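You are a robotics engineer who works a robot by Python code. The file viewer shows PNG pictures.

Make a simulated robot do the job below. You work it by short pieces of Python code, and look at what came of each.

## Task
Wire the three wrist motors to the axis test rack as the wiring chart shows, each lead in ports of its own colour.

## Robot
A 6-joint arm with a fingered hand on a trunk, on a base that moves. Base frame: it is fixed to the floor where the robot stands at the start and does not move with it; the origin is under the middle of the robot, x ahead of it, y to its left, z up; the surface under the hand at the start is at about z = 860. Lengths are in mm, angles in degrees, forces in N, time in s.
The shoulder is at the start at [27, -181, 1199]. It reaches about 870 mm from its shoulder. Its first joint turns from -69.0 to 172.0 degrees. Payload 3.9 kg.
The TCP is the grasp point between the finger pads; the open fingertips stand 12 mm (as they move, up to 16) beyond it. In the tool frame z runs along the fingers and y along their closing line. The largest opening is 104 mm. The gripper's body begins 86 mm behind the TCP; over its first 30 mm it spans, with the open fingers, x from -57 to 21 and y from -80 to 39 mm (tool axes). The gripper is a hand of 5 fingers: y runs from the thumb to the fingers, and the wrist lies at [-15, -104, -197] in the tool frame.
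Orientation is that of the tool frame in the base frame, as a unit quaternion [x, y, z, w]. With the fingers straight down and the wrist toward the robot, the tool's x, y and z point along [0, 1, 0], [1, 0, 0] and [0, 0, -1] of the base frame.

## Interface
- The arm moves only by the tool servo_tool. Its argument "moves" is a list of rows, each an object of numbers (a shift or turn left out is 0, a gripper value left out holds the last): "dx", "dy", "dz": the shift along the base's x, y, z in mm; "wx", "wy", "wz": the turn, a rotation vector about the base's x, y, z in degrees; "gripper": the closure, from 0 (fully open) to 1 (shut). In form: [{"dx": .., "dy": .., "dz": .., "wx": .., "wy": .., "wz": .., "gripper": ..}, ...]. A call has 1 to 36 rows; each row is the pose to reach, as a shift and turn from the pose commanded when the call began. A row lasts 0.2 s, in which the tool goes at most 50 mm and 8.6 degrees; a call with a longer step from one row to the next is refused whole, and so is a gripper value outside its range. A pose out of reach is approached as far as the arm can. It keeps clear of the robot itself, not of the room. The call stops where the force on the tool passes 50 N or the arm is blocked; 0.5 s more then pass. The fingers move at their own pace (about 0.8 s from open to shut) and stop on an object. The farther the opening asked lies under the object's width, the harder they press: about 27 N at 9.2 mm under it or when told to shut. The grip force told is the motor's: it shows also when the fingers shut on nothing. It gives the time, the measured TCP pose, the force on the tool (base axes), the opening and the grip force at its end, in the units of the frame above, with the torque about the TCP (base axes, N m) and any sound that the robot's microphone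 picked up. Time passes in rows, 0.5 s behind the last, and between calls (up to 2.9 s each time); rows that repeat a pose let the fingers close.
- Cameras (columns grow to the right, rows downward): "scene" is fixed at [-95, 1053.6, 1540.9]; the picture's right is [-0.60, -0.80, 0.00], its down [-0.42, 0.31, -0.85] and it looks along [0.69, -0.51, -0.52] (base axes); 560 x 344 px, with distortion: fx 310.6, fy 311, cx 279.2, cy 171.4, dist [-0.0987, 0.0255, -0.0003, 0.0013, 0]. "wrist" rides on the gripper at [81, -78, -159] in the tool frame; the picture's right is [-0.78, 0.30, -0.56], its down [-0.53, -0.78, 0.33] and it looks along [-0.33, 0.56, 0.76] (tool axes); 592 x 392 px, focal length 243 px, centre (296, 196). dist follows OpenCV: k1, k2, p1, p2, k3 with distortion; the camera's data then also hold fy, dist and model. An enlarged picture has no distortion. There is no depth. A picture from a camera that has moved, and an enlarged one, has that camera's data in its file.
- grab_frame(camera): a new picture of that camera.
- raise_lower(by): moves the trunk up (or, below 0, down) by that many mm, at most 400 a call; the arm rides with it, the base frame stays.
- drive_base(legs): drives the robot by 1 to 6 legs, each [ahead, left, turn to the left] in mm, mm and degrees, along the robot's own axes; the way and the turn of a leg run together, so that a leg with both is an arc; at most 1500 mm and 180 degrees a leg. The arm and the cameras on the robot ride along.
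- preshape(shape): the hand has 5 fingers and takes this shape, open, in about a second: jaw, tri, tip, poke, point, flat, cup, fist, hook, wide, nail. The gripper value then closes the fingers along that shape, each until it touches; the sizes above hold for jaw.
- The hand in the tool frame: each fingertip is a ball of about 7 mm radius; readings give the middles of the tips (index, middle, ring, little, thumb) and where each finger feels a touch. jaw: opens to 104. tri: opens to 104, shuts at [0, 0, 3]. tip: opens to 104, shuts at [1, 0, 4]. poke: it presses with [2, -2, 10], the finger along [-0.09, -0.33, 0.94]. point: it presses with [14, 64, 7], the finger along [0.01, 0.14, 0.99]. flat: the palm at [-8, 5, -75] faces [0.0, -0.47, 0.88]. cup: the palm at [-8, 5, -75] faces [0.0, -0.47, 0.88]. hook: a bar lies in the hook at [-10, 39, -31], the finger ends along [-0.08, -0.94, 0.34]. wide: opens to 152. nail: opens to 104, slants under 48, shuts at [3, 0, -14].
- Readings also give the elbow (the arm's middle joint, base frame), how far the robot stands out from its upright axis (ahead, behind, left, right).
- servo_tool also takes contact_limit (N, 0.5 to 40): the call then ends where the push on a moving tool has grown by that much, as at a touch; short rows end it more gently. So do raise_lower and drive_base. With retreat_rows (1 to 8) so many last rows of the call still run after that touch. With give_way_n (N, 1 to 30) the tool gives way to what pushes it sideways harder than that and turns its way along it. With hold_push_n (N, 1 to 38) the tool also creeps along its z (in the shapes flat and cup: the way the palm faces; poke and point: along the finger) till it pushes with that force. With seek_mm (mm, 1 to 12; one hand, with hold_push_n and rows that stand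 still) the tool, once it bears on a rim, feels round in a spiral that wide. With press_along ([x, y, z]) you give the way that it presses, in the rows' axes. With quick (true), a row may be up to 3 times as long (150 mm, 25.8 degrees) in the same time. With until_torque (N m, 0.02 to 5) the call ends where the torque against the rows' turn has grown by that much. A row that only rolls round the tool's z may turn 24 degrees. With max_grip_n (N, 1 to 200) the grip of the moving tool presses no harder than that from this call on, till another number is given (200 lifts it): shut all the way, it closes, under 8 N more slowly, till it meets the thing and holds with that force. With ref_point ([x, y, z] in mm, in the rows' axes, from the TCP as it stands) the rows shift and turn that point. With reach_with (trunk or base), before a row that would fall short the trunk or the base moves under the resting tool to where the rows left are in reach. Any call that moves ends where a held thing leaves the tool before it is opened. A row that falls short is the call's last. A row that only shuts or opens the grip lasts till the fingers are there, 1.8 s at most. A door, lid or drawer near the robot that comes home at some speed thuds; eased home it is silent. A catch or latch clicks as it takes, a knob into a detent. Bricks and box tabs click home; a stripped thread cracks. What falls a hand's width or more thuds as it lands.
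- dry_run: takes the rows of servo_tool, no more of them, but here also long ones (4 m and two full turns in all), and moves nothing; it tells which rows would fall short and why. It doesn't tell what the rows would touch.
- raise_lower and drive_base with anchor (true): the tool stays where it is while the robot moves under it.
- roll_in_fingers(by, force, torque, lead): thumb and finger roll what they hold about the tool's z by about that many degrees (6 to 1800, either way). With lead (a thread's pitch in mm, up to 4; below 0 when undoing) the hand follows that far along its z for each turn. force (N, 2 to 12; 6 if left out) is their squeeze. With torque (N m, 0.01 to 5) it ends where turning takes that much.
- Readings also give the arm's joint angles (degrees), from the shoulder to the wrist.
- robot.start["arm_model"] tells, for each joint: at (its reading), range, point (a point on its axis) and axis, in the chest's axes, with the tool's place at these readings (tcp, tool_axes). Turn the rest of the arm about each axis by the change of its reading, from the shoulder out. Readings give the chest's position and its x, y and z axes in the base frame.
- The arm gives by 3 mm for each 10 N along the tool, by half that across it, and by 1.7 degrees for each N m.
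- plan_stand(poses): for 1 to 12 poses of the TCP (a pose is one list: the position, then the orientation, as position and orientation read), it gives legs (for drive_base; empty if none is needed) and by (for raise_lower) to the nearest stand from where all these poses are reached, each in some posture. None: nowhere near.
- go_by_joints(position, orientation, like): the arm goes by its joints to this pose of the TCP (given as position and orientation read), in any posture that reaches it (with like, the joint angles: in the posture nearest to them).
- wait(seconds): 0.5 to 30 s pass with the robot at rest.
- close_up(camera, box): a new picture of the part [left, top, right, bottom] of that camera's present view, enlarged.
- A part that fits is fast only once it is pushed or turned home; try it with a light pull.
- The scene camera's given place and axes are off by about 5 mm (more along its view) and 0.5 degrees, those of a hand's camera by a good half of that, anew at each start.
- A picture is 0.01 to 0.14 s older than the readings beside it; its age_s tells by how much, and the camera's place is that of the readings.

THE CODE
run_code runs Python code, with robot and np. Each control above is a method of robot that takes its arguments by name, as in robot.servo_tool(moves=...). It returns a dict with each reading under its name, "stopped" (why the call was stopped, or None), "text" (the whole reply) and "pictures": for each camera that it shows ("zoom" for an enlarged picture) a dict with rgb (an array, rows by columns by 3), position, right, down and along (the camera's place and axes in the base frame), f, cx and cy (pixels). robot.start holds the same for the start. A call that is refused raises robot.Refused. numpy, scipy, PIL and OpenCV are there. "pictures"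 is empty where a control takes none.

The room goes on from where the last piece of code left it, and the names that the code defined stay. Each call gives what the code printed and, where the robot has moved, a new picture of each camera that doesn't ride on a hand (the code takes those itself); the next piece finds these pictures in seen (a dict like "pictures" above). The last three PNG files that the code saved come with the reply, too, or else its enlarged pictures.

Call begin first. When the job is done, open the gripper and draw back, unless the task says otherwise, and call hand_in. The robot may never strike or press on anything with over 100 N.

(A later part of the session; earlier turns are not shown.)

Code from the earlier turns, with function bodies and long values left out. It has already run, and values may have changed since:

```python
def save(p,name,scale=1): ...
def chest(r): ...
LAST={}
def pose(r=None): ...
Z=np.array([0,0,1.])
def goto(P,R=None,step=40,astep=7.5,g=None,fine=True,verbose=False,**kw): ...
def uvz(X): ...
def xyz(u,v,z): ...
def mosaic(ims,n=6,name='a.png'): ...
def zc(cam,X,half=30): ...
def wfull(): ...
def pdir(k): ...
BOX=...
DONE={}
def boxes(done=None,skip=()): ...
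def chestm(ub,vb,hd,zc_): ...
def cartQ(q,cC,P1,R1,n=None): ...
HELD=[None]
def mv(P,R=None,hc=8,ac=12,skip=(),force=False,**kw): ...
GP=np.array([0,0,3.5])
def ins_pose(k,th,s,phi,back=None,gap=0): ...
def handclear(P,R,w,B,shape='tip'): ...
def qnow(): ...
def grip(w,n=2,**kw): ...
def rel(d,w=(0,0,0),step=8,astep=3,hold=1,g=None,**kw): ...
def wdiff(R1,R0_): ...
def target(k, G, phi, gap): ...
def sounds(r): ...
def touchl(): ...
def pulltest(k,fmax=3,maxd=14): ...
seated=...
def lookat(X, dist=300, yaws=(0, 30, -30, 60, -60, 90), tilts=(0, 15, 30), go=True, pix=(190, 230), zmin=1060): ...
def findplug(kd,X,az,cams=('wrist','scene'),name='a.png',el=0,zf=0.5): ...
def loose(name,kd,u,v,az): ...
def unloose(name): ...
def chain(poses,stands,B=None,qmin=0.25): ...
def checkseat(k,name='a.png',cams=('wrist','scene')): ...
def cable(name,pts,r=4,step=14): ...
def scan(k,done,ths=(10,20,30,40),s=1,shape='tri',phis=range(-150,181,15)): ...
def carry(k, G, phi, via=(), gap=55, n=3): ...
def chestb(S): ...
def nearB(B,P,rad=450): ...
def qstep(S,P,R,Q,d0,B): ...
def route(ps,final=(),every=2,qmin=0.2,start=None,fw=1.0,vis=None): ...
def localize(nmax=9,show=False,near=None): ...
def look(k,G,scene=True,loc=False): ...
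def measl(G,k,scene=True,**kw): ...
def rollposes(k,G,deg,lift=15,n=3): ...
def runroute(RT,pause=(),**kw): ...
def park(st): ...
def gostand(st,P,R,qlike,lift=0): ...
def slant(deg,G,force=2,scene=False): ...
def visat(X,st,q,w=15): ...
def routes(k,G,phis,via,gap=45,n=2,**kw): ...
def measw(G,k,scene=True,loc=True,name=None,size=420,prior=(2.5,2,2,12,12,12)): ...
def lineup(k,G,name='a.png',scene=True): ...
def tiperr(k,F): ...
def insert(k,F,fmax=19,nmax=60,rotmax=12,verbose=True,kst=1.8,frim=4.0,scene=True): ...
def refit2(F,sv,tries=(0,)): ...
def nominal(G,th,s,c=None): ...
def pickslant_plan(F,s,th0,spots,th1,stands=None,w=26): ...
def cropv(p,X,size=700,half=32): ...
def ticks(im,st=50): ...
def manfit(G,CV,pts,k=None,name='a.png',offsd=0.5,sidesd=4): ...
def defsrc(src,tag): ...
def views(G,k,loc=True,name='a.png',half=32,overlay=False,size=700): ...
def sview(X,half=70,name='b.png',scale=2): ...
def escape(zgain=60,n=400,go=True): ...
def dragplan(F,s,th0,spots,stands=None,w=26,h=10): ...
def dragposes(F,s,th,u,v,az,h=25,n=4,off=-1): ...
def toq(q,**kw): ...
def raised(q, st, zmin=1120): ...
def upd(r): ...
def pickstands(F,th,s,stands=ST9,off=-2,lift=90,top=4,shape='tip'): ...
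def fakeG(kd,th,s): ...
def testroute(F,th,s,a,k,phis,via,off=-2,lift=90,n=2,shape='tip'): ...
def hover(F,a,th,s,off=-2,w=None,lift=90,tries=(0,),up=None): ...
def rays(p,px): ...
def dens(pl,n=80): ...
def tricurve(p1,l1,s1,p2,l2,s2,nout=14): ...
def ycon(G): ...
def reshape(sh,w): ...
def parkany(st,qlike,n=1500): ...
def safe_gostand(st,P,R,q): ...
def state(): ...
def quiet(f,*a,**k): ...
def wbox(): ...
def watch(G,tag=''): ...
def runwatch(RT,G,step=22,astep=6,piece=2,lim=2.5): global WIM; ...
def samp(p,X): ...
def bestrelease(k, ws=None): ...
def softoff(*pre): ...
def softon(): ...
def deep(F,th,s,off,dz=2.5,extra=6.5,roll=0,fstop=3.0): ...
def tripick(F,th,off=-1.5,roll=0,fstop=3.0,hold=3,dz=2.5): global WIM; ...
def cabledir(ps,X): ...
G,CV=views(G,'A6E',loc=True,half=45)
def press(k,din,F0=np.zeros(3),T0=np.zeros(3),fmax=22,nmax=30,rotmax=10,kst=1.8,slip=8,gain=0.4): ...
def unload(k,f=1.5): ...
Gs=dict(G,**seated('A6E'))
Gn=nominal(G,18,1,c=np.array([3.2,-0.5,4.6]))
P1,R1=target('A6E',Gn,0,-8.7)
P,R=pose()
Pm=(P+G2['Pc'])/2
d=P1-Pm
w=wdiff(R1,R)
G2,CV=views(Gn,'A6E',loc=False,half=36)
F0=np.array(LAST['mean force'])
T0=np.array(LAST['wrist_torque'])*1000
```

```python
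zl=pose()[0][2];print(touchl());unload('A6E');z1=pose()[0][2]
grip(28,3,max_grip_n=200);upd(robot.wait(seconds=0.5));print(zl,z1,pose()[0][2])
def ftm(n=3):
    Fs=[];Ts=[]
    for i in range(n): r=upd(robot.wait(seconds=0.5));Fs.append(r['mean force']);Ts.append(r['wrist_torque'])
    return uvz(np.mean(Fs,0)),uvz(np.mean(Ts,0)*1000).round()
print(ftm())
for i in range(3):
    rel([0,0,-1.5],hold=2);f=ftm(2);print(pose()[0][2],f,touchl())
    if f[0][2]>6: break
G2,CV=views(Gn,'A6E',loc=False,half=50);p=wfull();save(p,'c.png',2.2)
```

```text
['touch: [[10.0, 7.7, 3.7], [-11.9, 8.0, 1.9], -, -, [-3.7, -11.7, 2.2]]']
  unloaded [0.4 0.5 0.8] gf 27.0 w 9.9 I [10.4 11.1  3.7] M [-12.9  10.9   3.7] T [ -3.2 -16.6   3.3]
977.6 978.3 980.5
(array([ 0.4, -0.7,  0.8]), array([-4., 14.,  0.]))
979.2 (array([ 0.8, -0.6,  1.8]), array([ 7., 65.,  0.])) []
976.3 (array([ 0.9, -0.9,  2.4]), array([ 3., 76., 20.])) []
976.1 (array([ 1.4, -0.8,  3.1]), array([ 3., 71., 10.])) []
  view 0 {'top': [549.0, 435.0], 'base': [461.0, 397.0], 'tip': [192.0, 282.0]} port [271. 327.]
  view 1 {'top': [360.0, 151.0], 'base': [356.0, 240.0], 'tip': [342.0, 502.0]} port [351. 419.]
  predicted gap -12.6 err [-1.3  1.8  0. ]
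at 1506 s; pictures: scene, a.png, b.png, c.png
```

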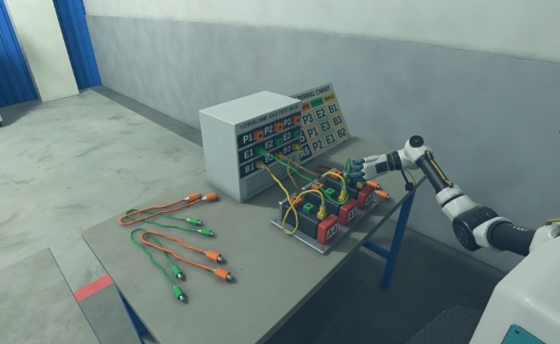

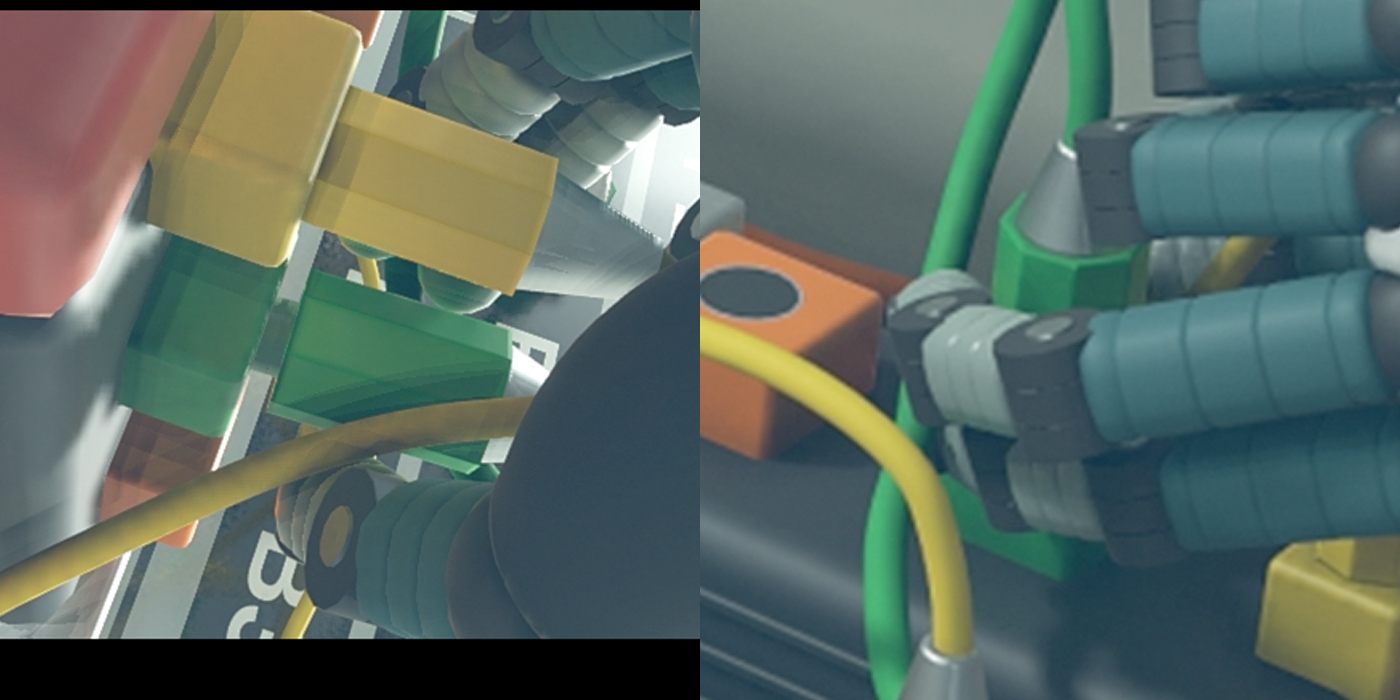

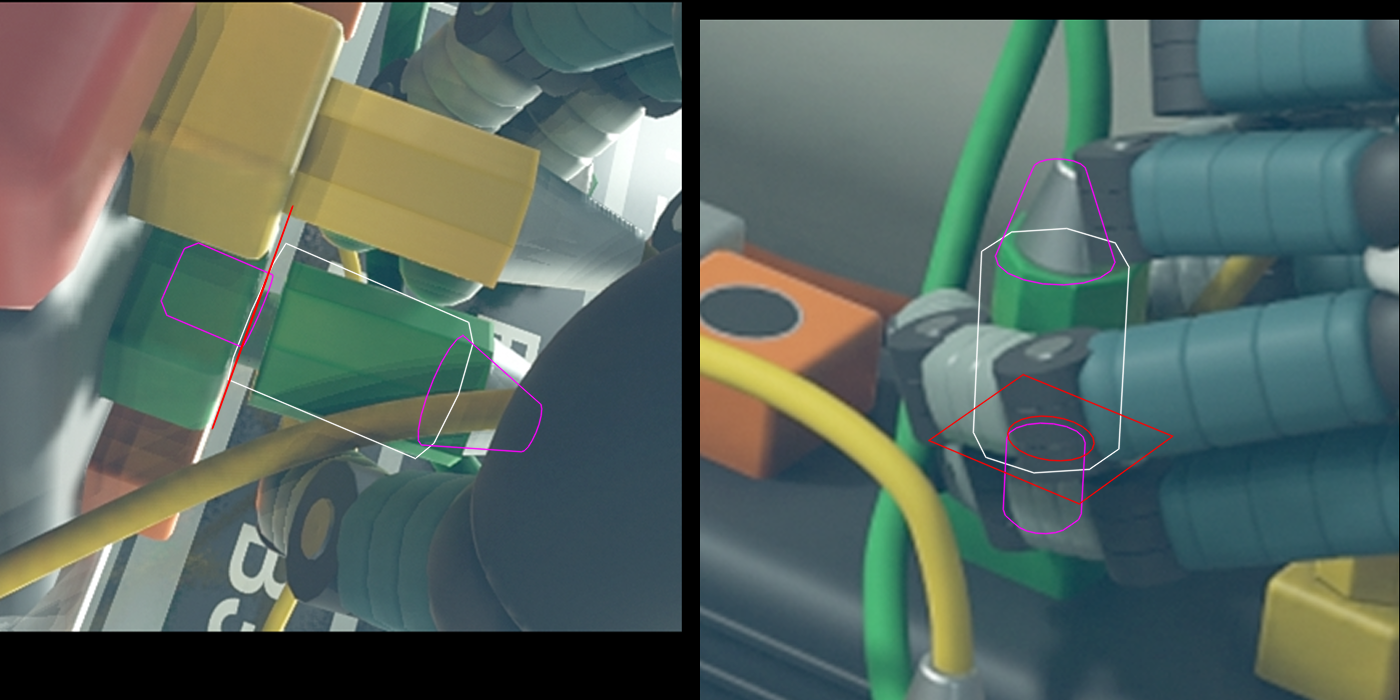

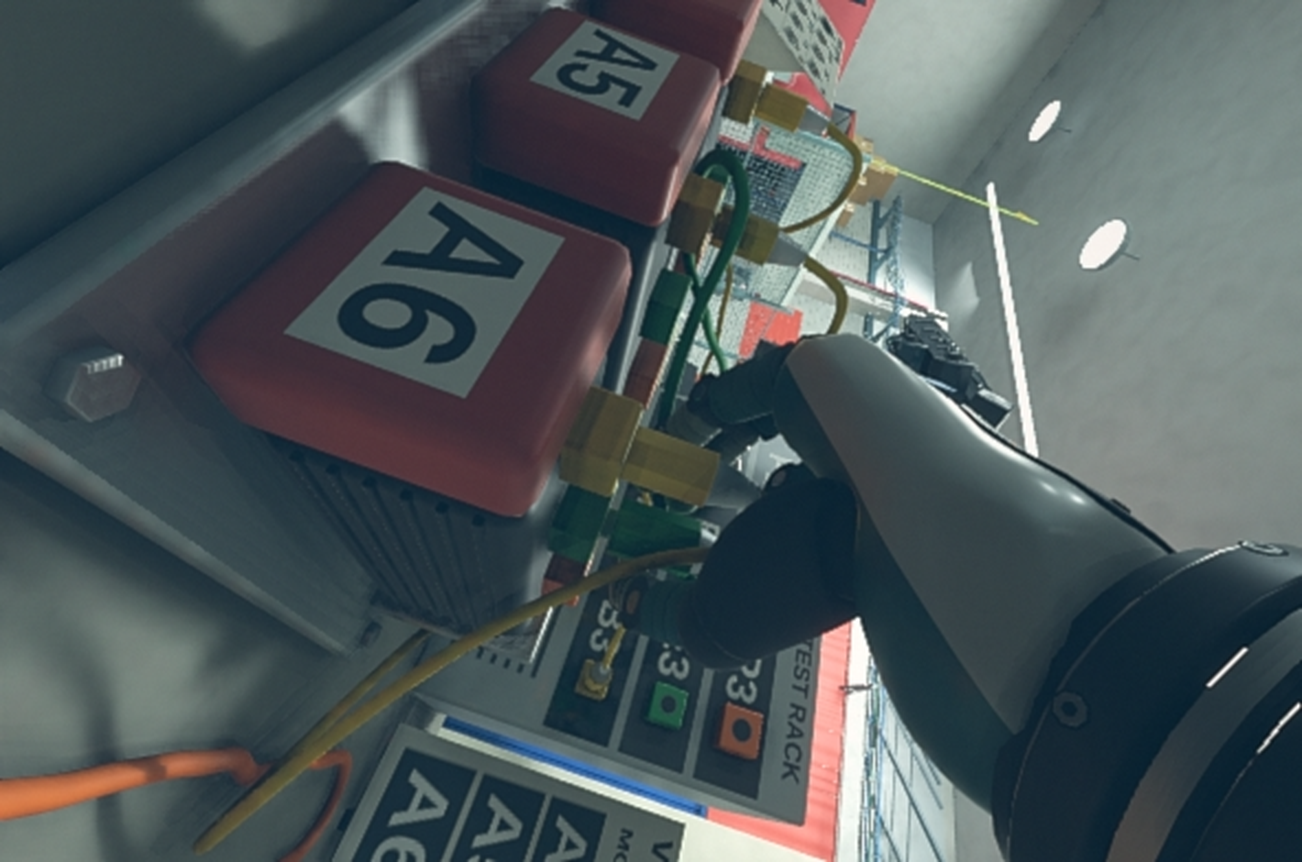

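```python
rel([0,0,22],step=6,hold=1,contact_limit=4);rel(xyz(-45,0,45),step=10,hold=2,contact_limit=4);print(LAST['stopped'],uvz(LAST['mean force']))
BOX['tmpE']=([545,176,956],[567,198,1004])
P,R=pose();print(handclear(P,R,104,boxes(),'tri'),handclear(P,R,104,boxes(),'tip'))
Gt=nominal(G,38,1,c=GP+np.array([np.cos(np.radians(38)),0,np.sin(np.radians(38))])*5.5);P1,R1=target('A6E',Gt,0,-8.7)
print(handclear(P1,R1,30,boxes(skip=('A6E','tmpE')),'tip'));Q=cartQ(qnow(),chest(LAST),P1+xyz(-35,0,35),R1);print(Q is not None and Q[-1].round())
p=sview(xyz(560,250,980),45,scale=2.2)
```

```text
None [-0.5  0.2  0.4]
(27.9, 'CA5B_2', 2) (29.6, 'CA5B_2', 2)
(17.2, 'plugA6B', 20)
[  53.   30.   74.   77.  -91. -114.]
at 1510 s; pictures: scene, b.png
```

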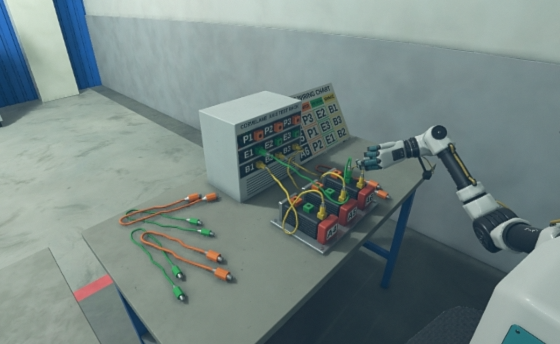

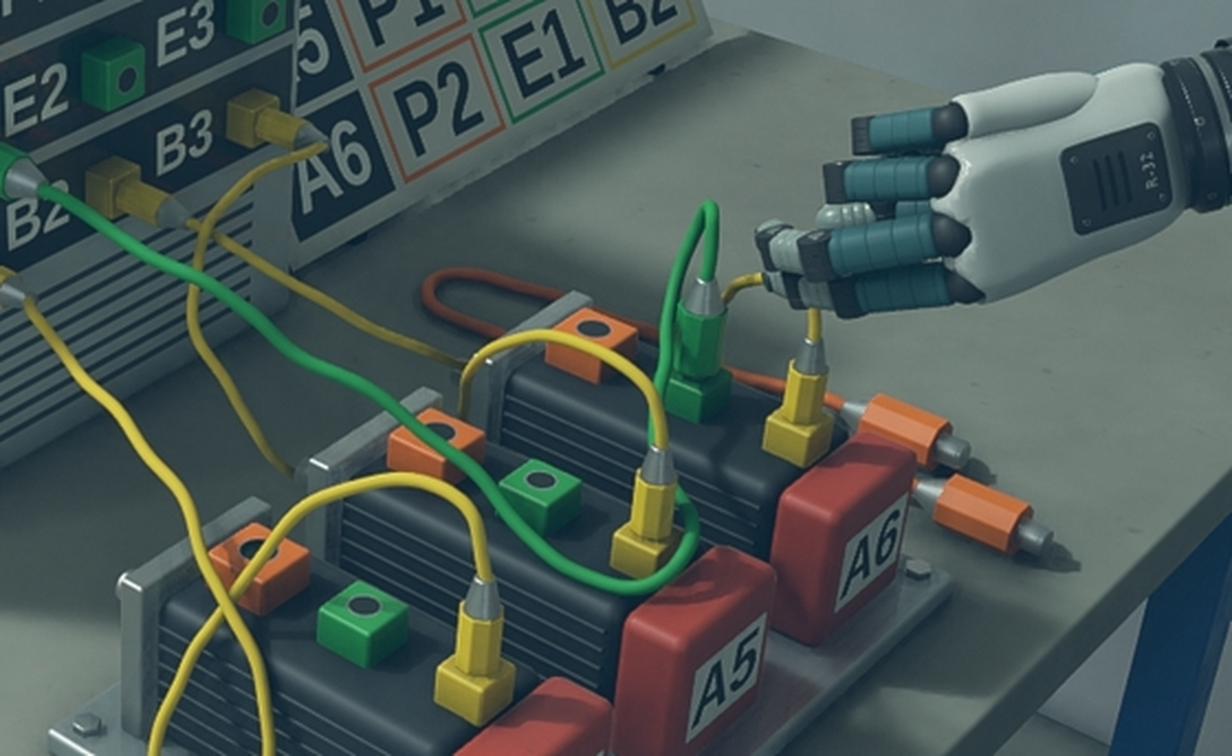

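```python
upd(robot.preshape(shape='tip'));grip(30,3,max_grip_n=200);HELD[0]=None
mv(P1+xyz(-32,0,45),R1,hc=2,skip=('tmpE',));goto(P1+xyz(-12,0,12),R1,step=8);goto(P1,R1,step=4);print(ftm(2))
G2,CV=views(Gt,'A6E',loc=True,half=40)
```

```text
(array([-0.5,  0.1,  1.8]), array([-12.,  17.,  25.]))
  loc ['E3', 'P3'] tcp shift [1.1 0.8 0.2] sd [1.  1.  1.5] rms 0.06
  view 0 {'top': [620.0, 422.0], 'base': [498.0, 389.0], 'tip': [152.0, 297.0]} port [226. 333.]
  view 1 {'top': [382.0, 110.0], 'base': [368.0, 218.0], 'tip': [326.0, 532.0]} port [322. 453.]
  predicted gap -9.4 err [-2.3  0.9  0. ]
at 1518 s; pictures: scene, a.png, b.png
```

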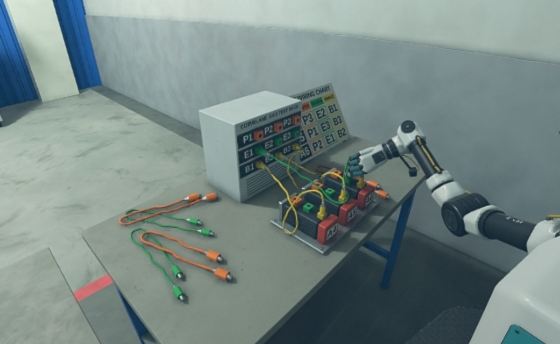

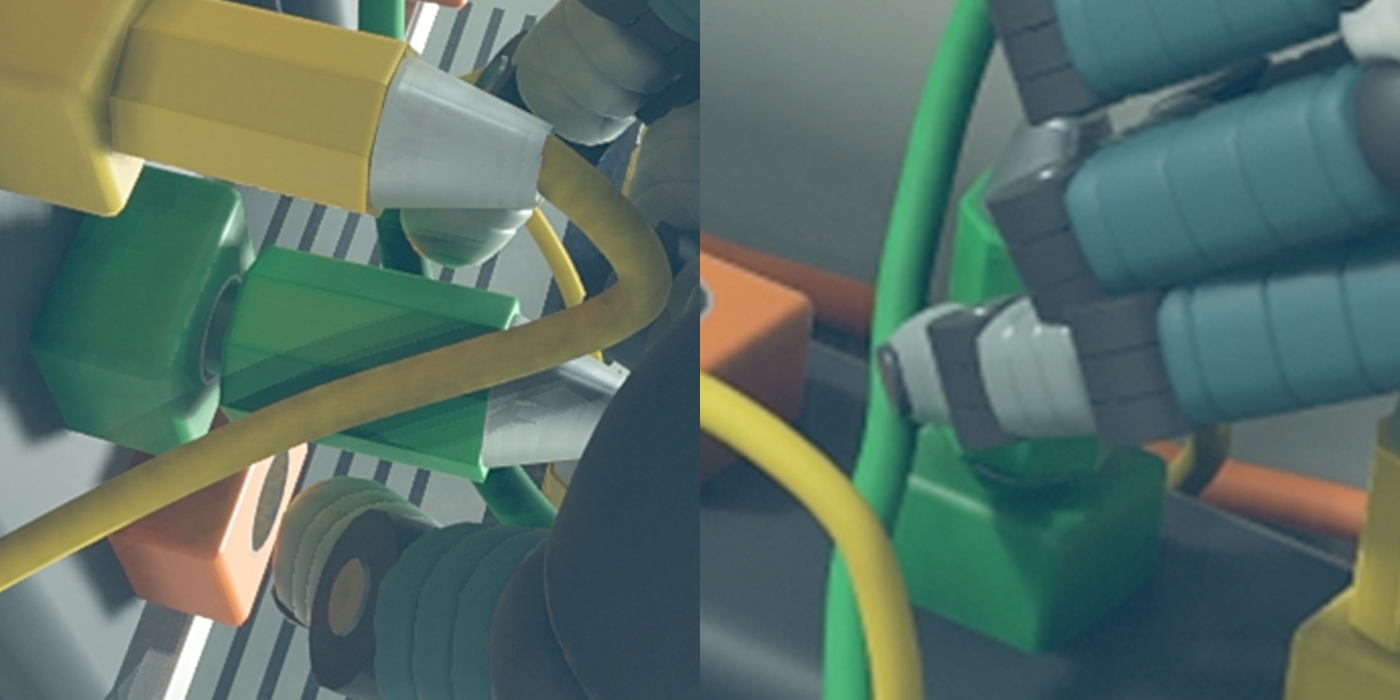

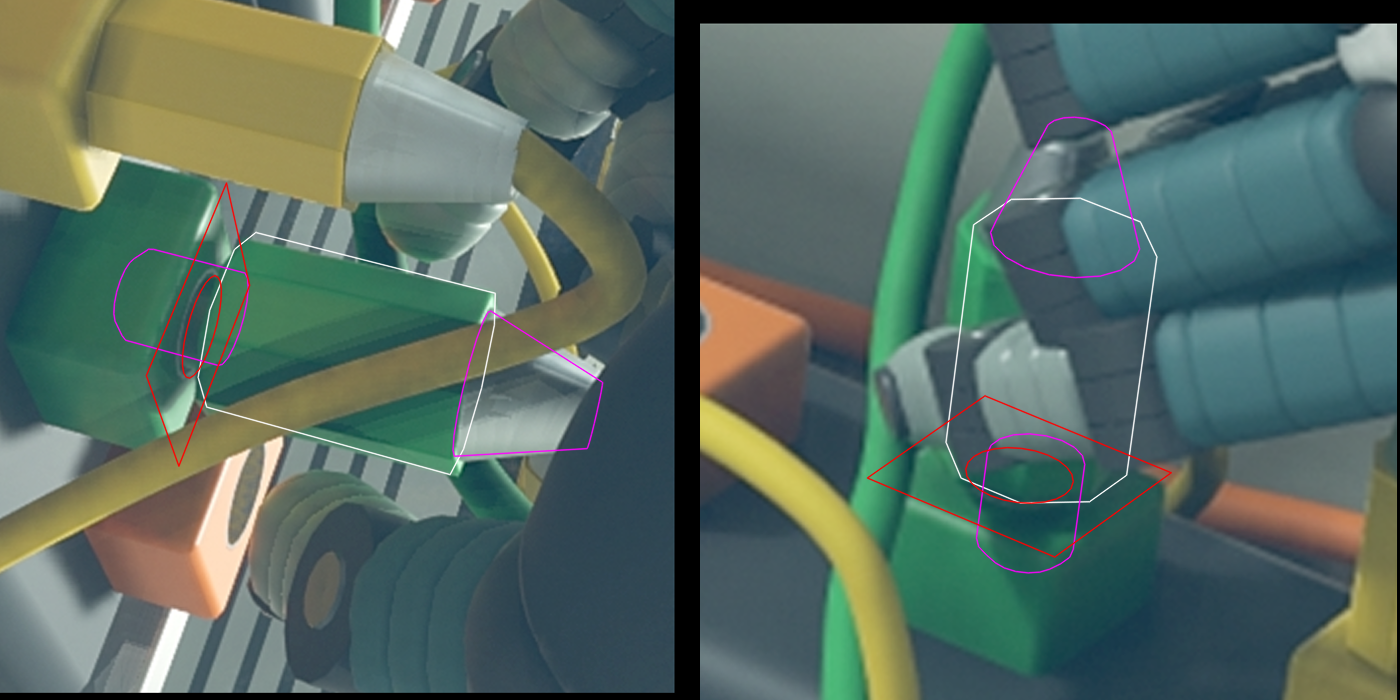

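```python
rel(xyz(2.3,-0.3,0.5),hold=2);f,t=ftm(2);F0=xyz(*f);T0=xyz(*t);print(f,t)
upd(robot.servo_tool(moves=[{'gripper':1}]*4,max_grip_n=200));upd(robot.wait(seconds=1));print(state(),uvz(LAST['mean force']),touchl())
ok=press('A6E',8.7,F0=F0,T0=T0,fmax=24,rotmax=12,slip=10,kst=1.4);print(state());ims=checkseat('A6E')
```

```text
[-0.6  0.1  1.4] [ -5.  31. -10.]
gf 27.2 w 13.5 I [ 1.  14.5  4.3] M [ -8.6  -2.5 -58. ] T [ -0.1 -14.8   2.6] [0.5 0.  1.8] ['touch: [[-0.4, 10.8, 3.8], -, -, -, [0.4, -10.2, 1.9]]']
  10.1 in 8.3 F [ 0.1 -0.   2.5] M [45. 43. 50.] rot [0. 0. 0.] gf 27 x [ 1.  -8.6 -0.4]  
  11.3 in 8.4 F [-0.1  0.5  4.1] M [ 5. 43. 59.] rot [0. 0. 0.] gf 27 x [ 1.  -8.6 -1.3]  
  12.5 in 8.5 F [-0.1  0.9  5.7] M [27. 75. 19.] rot [0. 0. 0.] gf 27 x [ 1.  -8.6 -1. ]  
  13.7 in 8.6 F [ 0.3 -0.4  7.2] M [ 64. 118.  36.] rot [0. 0. 0.] gf 27 x [ 1.  -8.6 -1. ]  
  14.9 in 8.2 F [ 0.5 -1.5  9.4] M [ 84. 121.  24.] rot [0. 0. 0.] gf 28 x [ 1.  -8.6 -1.4]  
  16.1 in 8.6 F [ 0.3 -0.4 10.5] M [ 78. 107.  61.] rot [0. 0. 0.] gf 27 x [-0.1 -8.6 -1.4]  
  17.3 in 9.0 F [ 0.2  0.1 11.7] M [ 49. 126.  50.] rot [0. 0. 0.] gf 27 x [-0.1 -8.9 -1.4]  
  18.5 in 9.1 F [-0.2 -0.1 13.2] M [ 83. 122.  15.] rot [0. 0. 0.] gf 27 x [-0.1 -8.9 -1.4]  
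  19.7 in 10.3 F [-0.6 -0.4 13.1] M [ 93. 105.  75.] rot [0. 0. 0.] gf 27 x [-0.1 -8.9 -1.4]  
  20.9 in 10.4 F [ 0.6 -0.3 14.7] M [ 84. 198.  66.] rot [0. 0. 0.] gf 27 x [-0.1 -8.9 -1.4]  
  22.1 in 12.2 F [ 1.3 -0.  13.8] M [ 99. 244.  41.] rot [0. 0. 0.] gf 27 x [-0.1 -8.9 -1.4]  ['heard: snap']
  snap [-0.6  0.  -5.2]
gf 26.9 w 13.5 I [-0.1 14.2  3.6] M [ -8.9  -3.1 -59.3] T [ -1.4 -14.3   2.4]
at 1537 s; pictures: scene, a.png
```

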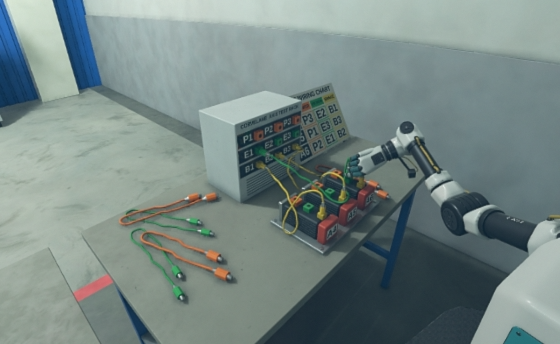

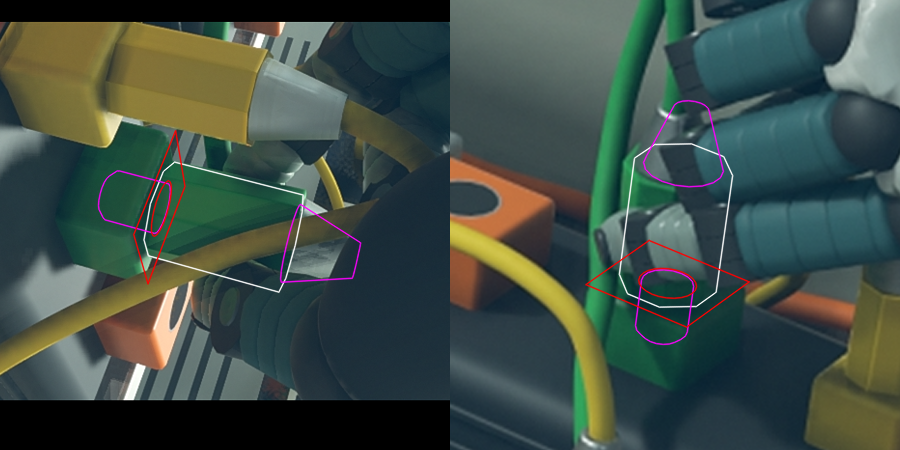

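```python
BOX.pop('tmpE')
ok=pulltest('A6E',fmax=2.5,maxd=18);print(ok)
if ok:
    grip(32,3,max_grip_n=200);DONE['A6E']=1;HELD[0]=None
    rel(xyz(-12,0,14),step=6,hold=1,contact_limit=4);rel(xyz(-35,0,55),step=10,hold=2,contact_limit=4);print(LAST['stopped'],uvz(LAST['mean force']),sounds(LAST))
ims=checkseat('A6E');SV=[sview(xyz(620,300,980),60,scale=2.4)]
```

```text
pull: cmd 15.0 moved [ 1.2 -1.2  4.2] F [-0.2 -0.1 -3.9]
True
None [-0.   0.4 -0.5] []
at 1552 s; pictures: scene, a.png, b.png
```

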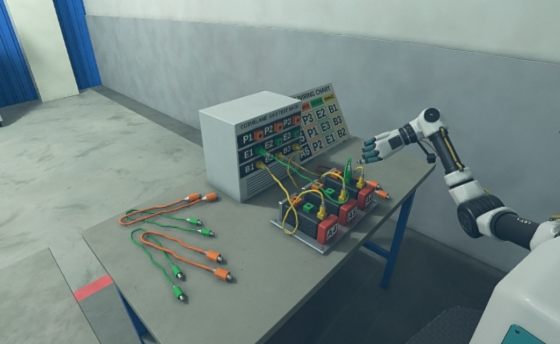

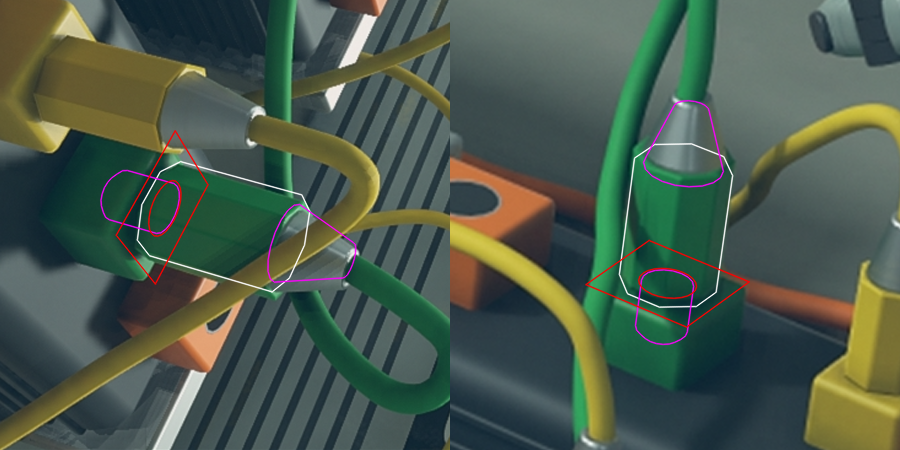

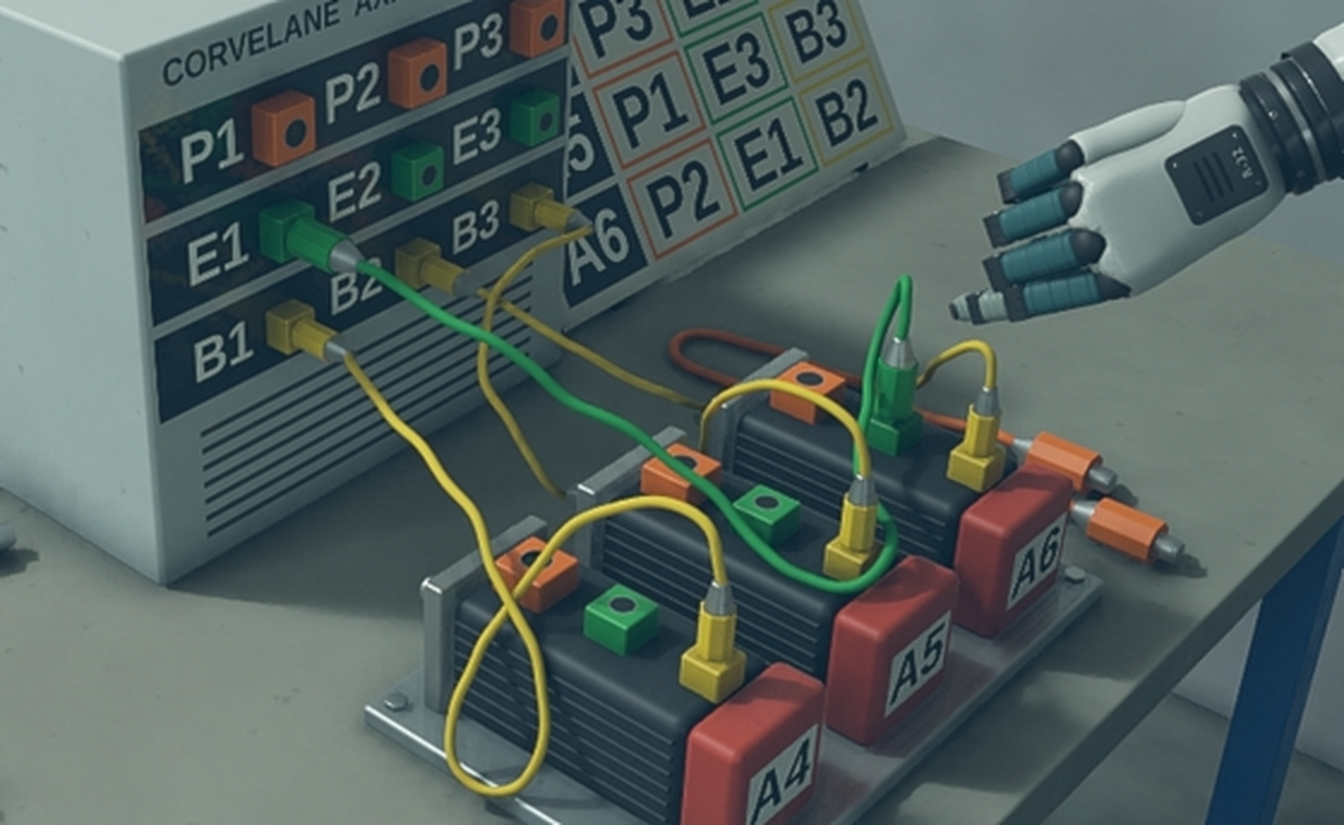

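```python
softon();cable('E1',[(765,377,1044),(700,360,1015),(600,350,985),(520,340,965),(480,310,965),(510,270,965),(572,200,975),(575,165,1010),(560,165,1040),(556,187,1000)])
P,R=pose();mv(P+xyz(-20,0,50),R,hc=1)
lookat(xyz(590,290,950),dist=300,yaws=(0,30,-30,60,-60,90,-90),tilts=(0,15,30,45),zmin=1100);p=wfull();SV.append(p);save(p,'a.png',2.5);print(uvz(p['position']))
SV[0]=sview(xyz(620,300,980),60,scale=2.4)
```

```text
path n 24 bad 0 hand 51 arm 163 self 113 sv 0.27 uvz [ 486.  188. 1098.] [ 575.  232. 1105.] q [ 77.   5.  56.  13. -94. -14.]
[ 496.3  315.8 1256.6]
at 1558 s; pictures: scene, a.png, b.png
```

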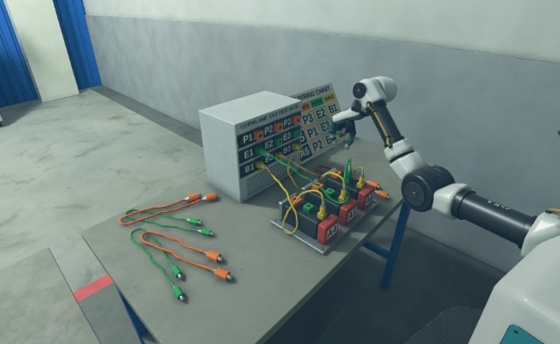

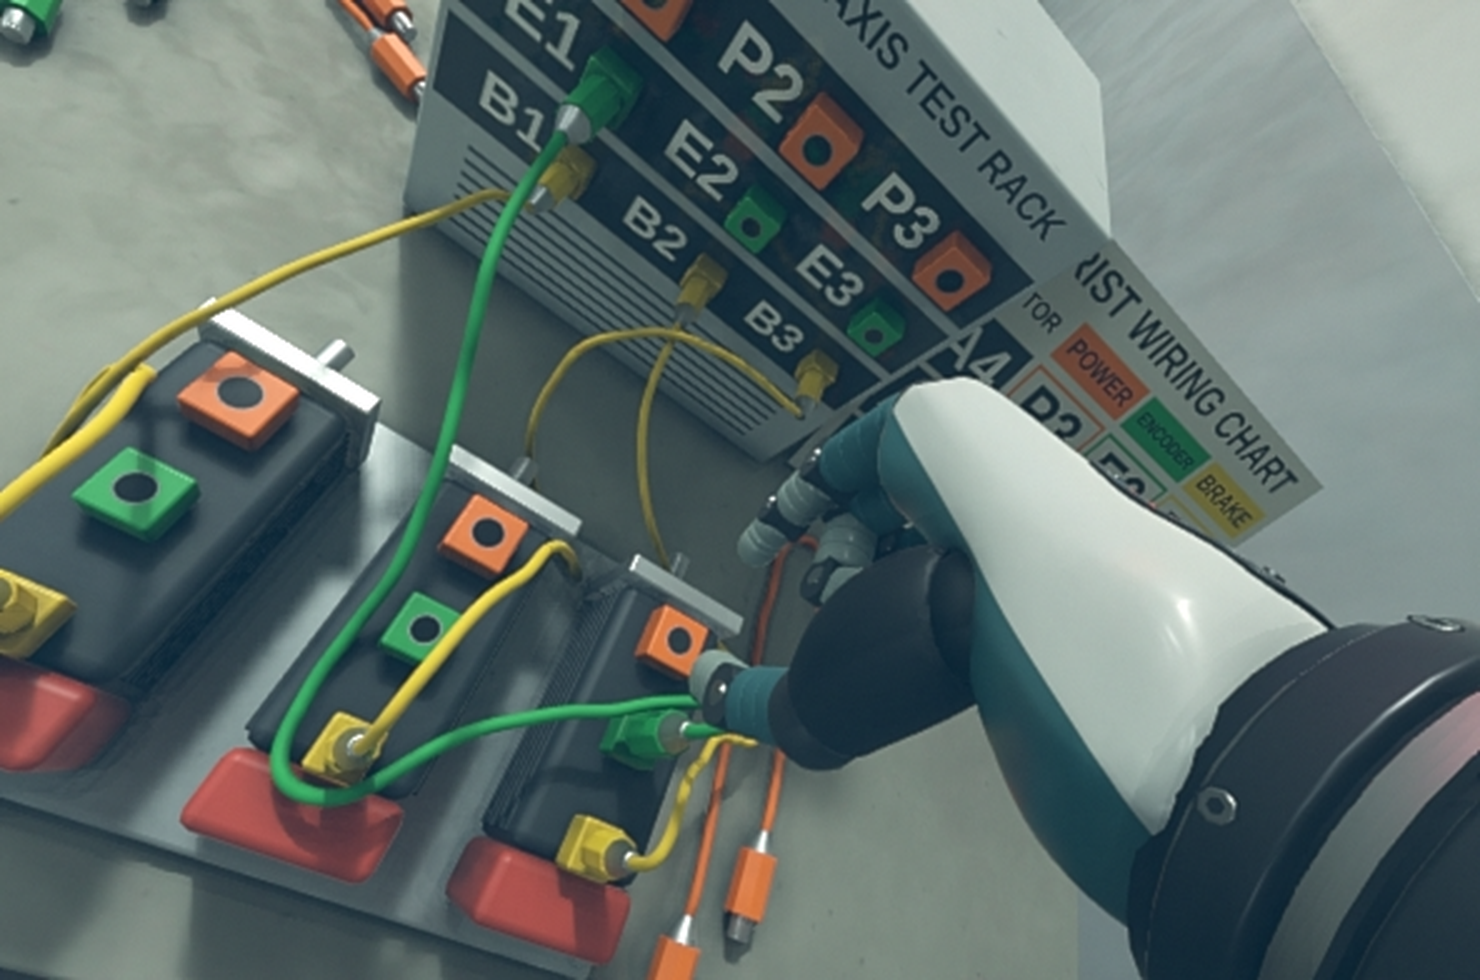

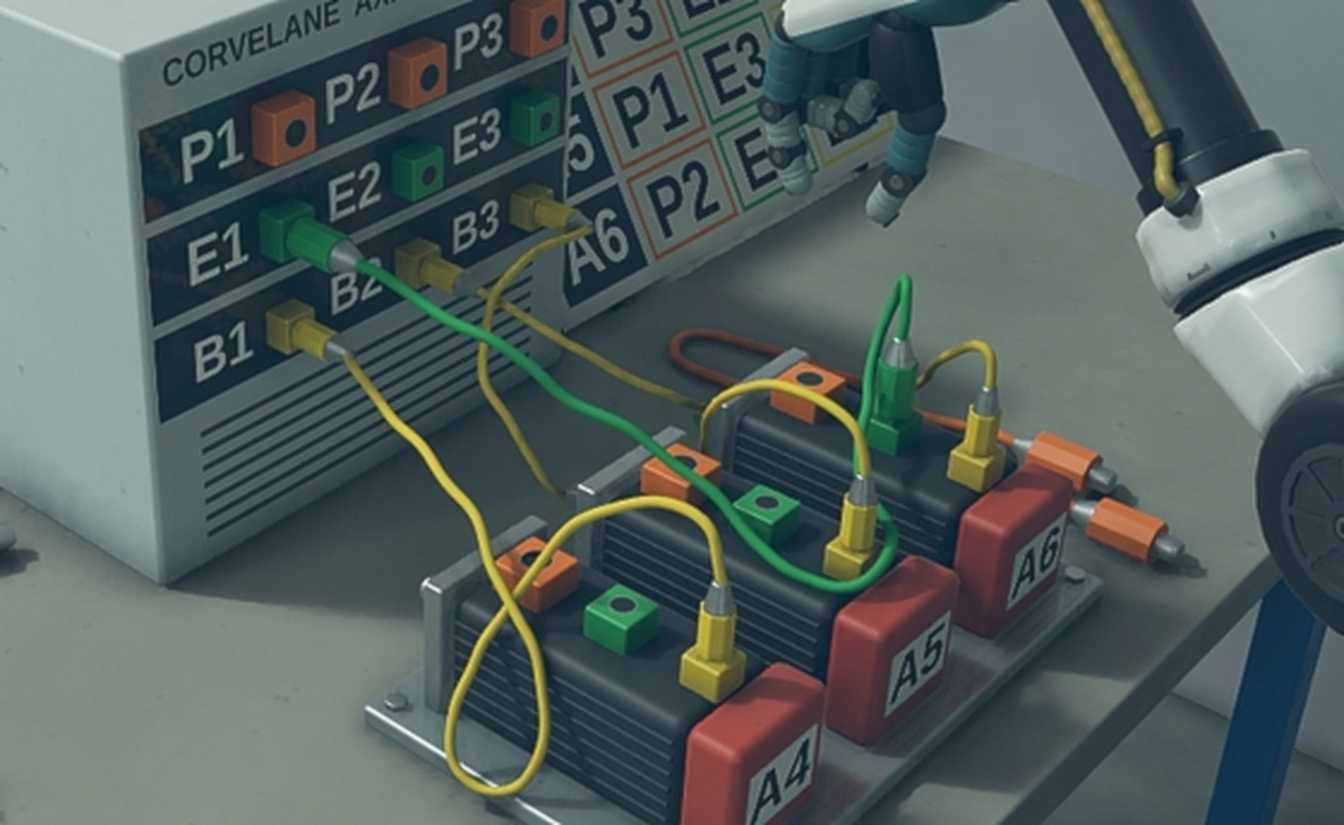

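```python
Y=tricurve(SV[1],[(565,130),(515,205),(485,275),(460,385),(438,470),(400,565),(345,635),(295,710),(280,760),(295,790),(330,798),(375,780),(430,745),(500,722),(600,708),(690,700)],2.5,
  SV[0],[(358,264),(440,315),(510,350),(575,403),(645,440),(715,495),(760,550),(810,580),(860,578),(890,548),(885,515),(862,470),(862,420),(872,350)],2.4,nout=16);print(Y.astype(int).tolist())
Y2=tricurve(SV[1],[(365,745),(410,690),(470,615),(520,578),(555,548),(572,555),(577,575)],2.5,SV[0],[(862,475),(855,435),(825,400),(775,385),(730,392),(706,415),(703,448)],2.4,nout=8);print(Y2.astype(int).tolist())
ps=zc('scene',xyz(720,720,870),55);save(ps,'a.png',2.4)
FO={}
FO['o2a']=findplug('P',xyz(674,705,872.3),-165,cams=('scene',),name=None);FO['o2b']=findplug('P',xyz(603,727,872.3),-165,cams=('scene',),name=None);mosaic(FO['o2a']['ims']+FO['o2b']['ims'],name='b.png')
```

```text
miss 1.2 len 513
[[766, 377, 1045], [734, 375, 1036], [703, 370, 1028], [673, 361, 1020], [648, 350, 1001], [619, 338, 989], [590, 330, 975], [561, 326, 960], [533, 327, 945], [500, 322, 948], [487, 299, 960], [507, 281, 971], [528, 261, 969], [544, 237, 966], [559, 210, 971], [573, 183, 986]]
miss 0.8 len 201
[[506, 299, 993], [520, 298, 1016], [545, 295, 1020], [571, 287, 1011], [593, 279, 995], [610, 273, 974], [621, 265, 950], [621, 248, 930]]
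plug [671.6 707.2 872.3] (-165.7, 2.2) off [0. 0. 0.] cost 23
plug [600.8 731.4 872.3] (-164.0, 1.9) off [0. 0. 0.] cost 15
at 1558 s; pictures: a.png, b.png
```

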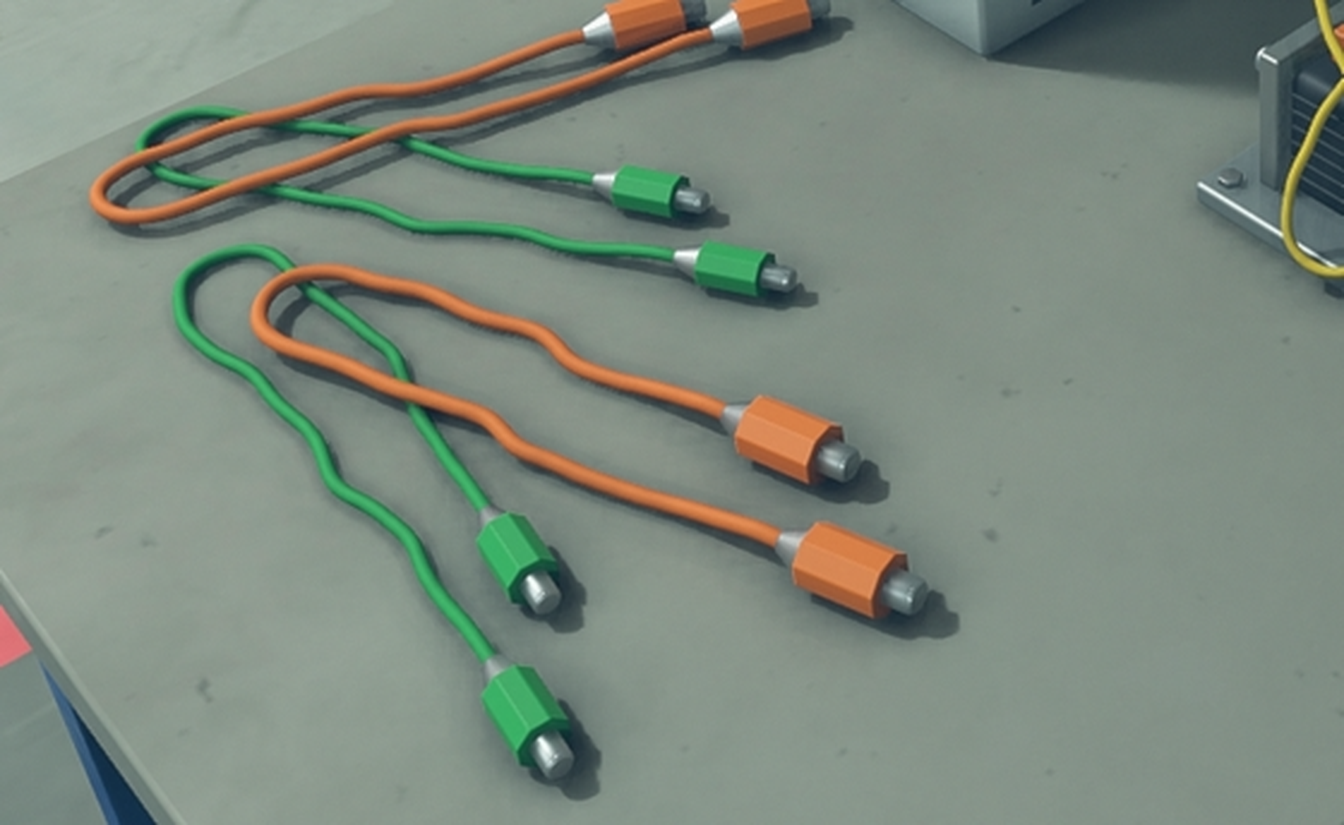

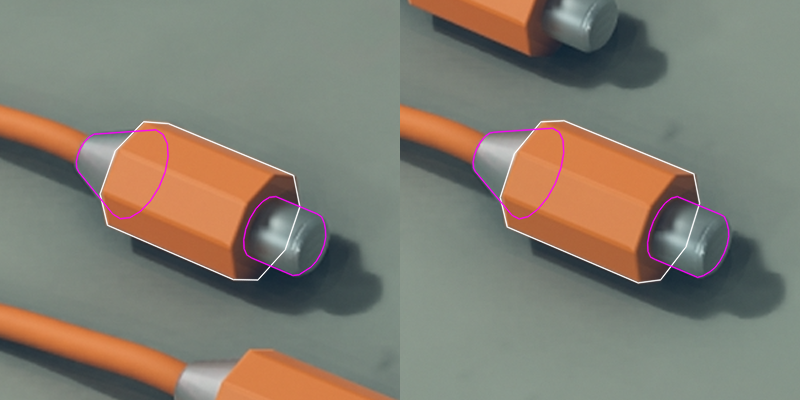

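```python
cable('E1',Y.tolist()+[(572,160,1015),(560,160,1040),(556,187,1000)])
print([(k,np.round(BOX[k][0]).tolist()) for k in BOX if k.startswith('CA5B')][:12])
cable('A5B',Y2.tolist()+[(640,245,880),(680,260,866),(730,300,900)])
unloose('o2a');unloose('o2b');loose('o2b','P',601,731,-164)
for n,(u,v,az) in dict(g2a=(701,813,200),g2b=(637,848,190),g1a=(850,655,-115),g1b=(777,660,-125),o1a=(969,576,-90),o1b=(925,531,-90)).items(): loose(n,'P' if n[0]=='o' else 'E',u,v,az)
scan('A5P',DONE,ths=(15,20,25,30),phis=range(-60,106,15));scan('P1',DONE,ths=(15,20,25),phis=range(-15,91,15))
A,_,_=pickstands(FO['o2a'],24,1,shape='tri',top=4)
softoff('A5B','E1')
for a in A[:2]: testroute(FO['o2a'],24,1,a,'A5P',(0,45),[(660,600,1060),(630,420,1110),(608,310,1080)],shape='tri')
```

```text
[('CA5B_0', [502.0, 298.0, 993.0]), ('CA5B_1', [506.0, 296.0, 1008.0]), ('CA5B_2', [510.0, 290.0, 1023.0]), ('CA5B_3', [526.0, 283.0, 1026.0]), ('CA5B_4', [543.0, 275.0, 1015.0]), ('CA5B_5', [558.0, 266.0, 1001.0]), ('CA5B_6', [573.0, 258.0, 988.0])]
A5P s 1 done ['B2', 'A6B', 'A5B', 'B3', 'A4B', 'B1', 'E1', 'A6E']
      -60  -45  -30  -15    0   15   30   45   60   75   90  105
  15   -8    8   -9  -16  -13  -16  -10  -13  -10    3    8   12
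  20   -4    8   -8   -8   -5  -10   -6   -4   -2    6    9   13
  25    6    9   -2   -1    2    1    5    2    6    9   10   13
  30   15   11    3    5   10    9   12    9   10   10   11   14
P1 s 1 done ['B2', 'A6B', 'A5B', 'B3', 'A4B', 'B1', 'E1', 'A6E']
      -15    0   15   30   45   60   75   90
  15   17   17   17   17   17   17   13   -7
  20   17   17   17   17   17   17   12   -5
  25   17   17   17   17   17   17   12    4
th 24 s 1 (21.6, 'Lo2b0', 0) 0
at 1558 s; pictures: none, as the robot has not moved
```

```python
STB=[(u,v,h,z) for u in (40,120) for v in (500,600,700,800) for h in (-30,-15,0,15,30) for z in (1130,1230,1340)]
for n,th in (('o2a',24),('o2a',12),('o2b',24)):
    unloose('o2b');A,_,_=pickstands(FO[n],th,1,stands=STB,shape='tri',top=3)
loose('o2b','P',601,731,-164)
STC=[(u,v,h,z) for u in (-40,40,120) for v in (50,200,350,500,650) for h in (-30,-15,0,15,30) for z in (1200,1340)]
for th,phi in ((22,75),(22,90),(22,105),(30,0),(30,30),(25,60)):
    P,R=ins_pose('A5P',th,1,phi,back=20);Bq=chain([(P+Z*70,R),(P-Z*3,R)],STC);print(th,phi,len(Bq),[(b['st'],round(b['qual'],2),b['qs'][-1].round().astype(int).tolist()) for b in Bq[:3]])
```

```text
th 24 s 1 (41.7, 'Lg2a2', 12) 1
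    (120, 800, 30, 1130) 0.68 [-48.0, 130.0, 75.0, 1.0, 74.0, 77.0]
th 12 s 1 (45.7, 'Lg2a2', 10) 9
    (120, 800, 30, 1130) 0.99 [-38.0, 122.0, 85.0, -8.0, 61.0, 76.0]
    (120, 700, 30, 1340) 0.48 [36.0, 25.0, 39.0, -124.0, 93.0, 87.0]
    (40, 800, 30, 1130) 0.45 [-55.0, 134.0, 61.0, 10.0, 74.0, 66.0]
th 24 s 1 (29.3, 'Lg2a2', 33) 4
    (120, 800, 30, 1130) 0.89 [-39.0, 125.0, 93.0, -9.0, 62.0, 84.0]
    (40, 800, 30, 1130) 0.47 [-52.0, 135.0, 72.0, 6.0, 75.0, 75.0]
    (120, 600, 30, 1340) 0.34 [42.0, 11.0, 32.0, -133.0, 94.0, 99.0]
22 75 34 [((120, 200, 30, 1340), np.float64(0.94), [12, 27, 94, 98, -88, -148]), ((40, 350, 30, 1200), np.float64(0.88), [20, 60, 88, 132, -91, -150]), ((120, 350, 30, 1340), np.float64(0.82), [2, 42, 68, -65, 94, -2])]
22 90 6 [((120, 350, 30, 1200), np.float64(0.68), [14, 64, 97, 139, -97, -154]), ((120, 350, 30, 1200), np.float64(0.67), [-49, 115, 90, 7, 82, -39]), ((120, 200, 30, 1200), np.float64(0.46), [29, 34, 100, 114, -101, -134])]
22 105 0 []
30 0 52 [((-40, 650, -15, 1340), np.float64(0.39), [50, 10, 42, 69, -67, -147]), ((40, 650, -30, 1340), np.float64(0.39), [43, -2, 56, 61, -75, -144]), ((-40, 650, 0, 1340), np.float64(0.39), [30, 29, 68, 81, -61, -133])]
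30 30 0 []
25 60 61 [((40, 200, 30, 1200), np.float64(0.41), [26, 33, 83, -82, 81, 37]), ((120, 350, 15, 1200), np.float64(0.41), [19, 36, 92, -74, 90, 34]), ((40, 50, 15, 1200), np.float64(0.41), [47, -7, 59, -116, 86, 30])]
at 1558 s; pictures: none, as the robot has not moved
```

```python
softoff('A6B')
STD=[(u,v,h,z) for u in (60,90,120) for v in (700,750,800) for h in (20,30,40) for z in (1050,1090,1130,1170) if not(u>100 and h>35)]
for th in (22,28):
    A,_,_=pickstands(FO['o2a'],th,1,stands=STD,shape='tri',top=3)
    for a in A[:1]: testroute(FO['o2a'],th,1,a,'A5P',(0,75,90) if th>25 else (75,90),[(660,600,1060),(630,420,1110),(608,310,1080)],shape='tri')
```

```text
th 22 s 1 (21.5, 'Lo2b0', 0) 40
    (60, 750, 40, 1090) 1.03 [-38.0, 121.0, 67.0, -5.0, 79.0, 84.0]
    (90, 750, 40, 1090) 1.2 [-30.0, 115.0, 76.0, -14.0, 76.0, 90.0]
    (90, 800, 40, 1130) 1.06 [-39.0, 112.0, 70.0, -13.0, 77.0, 82.0]
phi 75 (7.5, 'plugA6E', 36) turn 105 route 0.69 path 0.41 final 0.83 [(0, [125.0, 800.0, 30.0, 1200.0]), (2, [20.0, 650.0, 30.0, 1200.0]), (4, [80.0, 350.0, 30.0, 1200.0])] [-45. 109.  92.  12.  71. -34.]
     seen True
phi 90 (11.1, 'A5E', 2) turn 112 route 0.76 path 0.49 final 0.96 [(0, [125.0, 800.0, 30.0, 1200.0]), (2, [20.0, 500.0, 42.0, 1200.0]), (4, [125.0, 350.0, 30.0, 1200.0]), (8, [125.0, 425.0, 30.0, 1200.0])] [-42. 102.  83.  -7.  91. -33.]
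     seen True
th 28 s 1 (21.9, 'Lo2b0', 0) 33
    (90, 750, 40, 1090) 1.01 [-37.0, 119.0, 71.0, -7.0, 81.0, 88.0]
    (90, 700, 40, 1050) 0.87 [-28.0, 123.0, 76.0, -6.0, 80.0, 94.0]
    (90, 750, 40, 1050) 0.84 [-23.0, 115.0, 74.0, -15.0, 85.0, 96.0]
phi 0 (6.9, 'plugA5B', 36) turn 91 route dies at 1
phi 75 (10.8, 'A5E', 2) turn 105 route 0.79 path 0.39 final 0.95 [(0, [125.0, 800.0, 30.0, 1200.0]), (2, [20.0, 500.0, 42.0, 1200.0]), (4, [80.0, 350.0, 30.0, 1200.0])] [-42. 109.  92.   7.  69. -26.]
     seen True
phi 90 (12.6, 'A5E', 2) turn 112 route 0.82 path 0.32 final 1.02 [(0, [125.0, 800.0, 30.0, 1200.0]), (2, [80.0, 650.0, 30.0, 1270.0]), (4, [125.0, 425.0, 30.0, 1200.0])] [-38. 101.  84. -12.  89. -25.]
     seen True
at 1558 s; pictures: none, as the robot has not moved
```

```python
for z in (1340,1200,1130,1090): c,C=chestm(90,750,40,z);print(z,uvz(c),uvz(C[:,2]).round(2))
print(LAST['stands out'],LAST['trunk travel left (down, up)'],LAST['chest axes'])
```

```text
1340 [  73.1  730.  1340. ] [0. 0. 1.]
1200 [  86.2  740.9 1200. ] [0.1 0.  1. ]
1130 [ 100.4  752.9 1130. ] [0.1 0.1 1. ]
1090 [ 110.9  761.7 1090. ] [0.1 0.1 1. ]
[751.0, 311.0, 284.0, 333.0] [-306.0, 151.0] [[0.9945, -0.0826, -0.0641], [0.0829, 0.9966, 0.0023], [0.0637, -0.0076, 0.9979]]
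at 1558 s; pictures: none, as the robot has not moved
```

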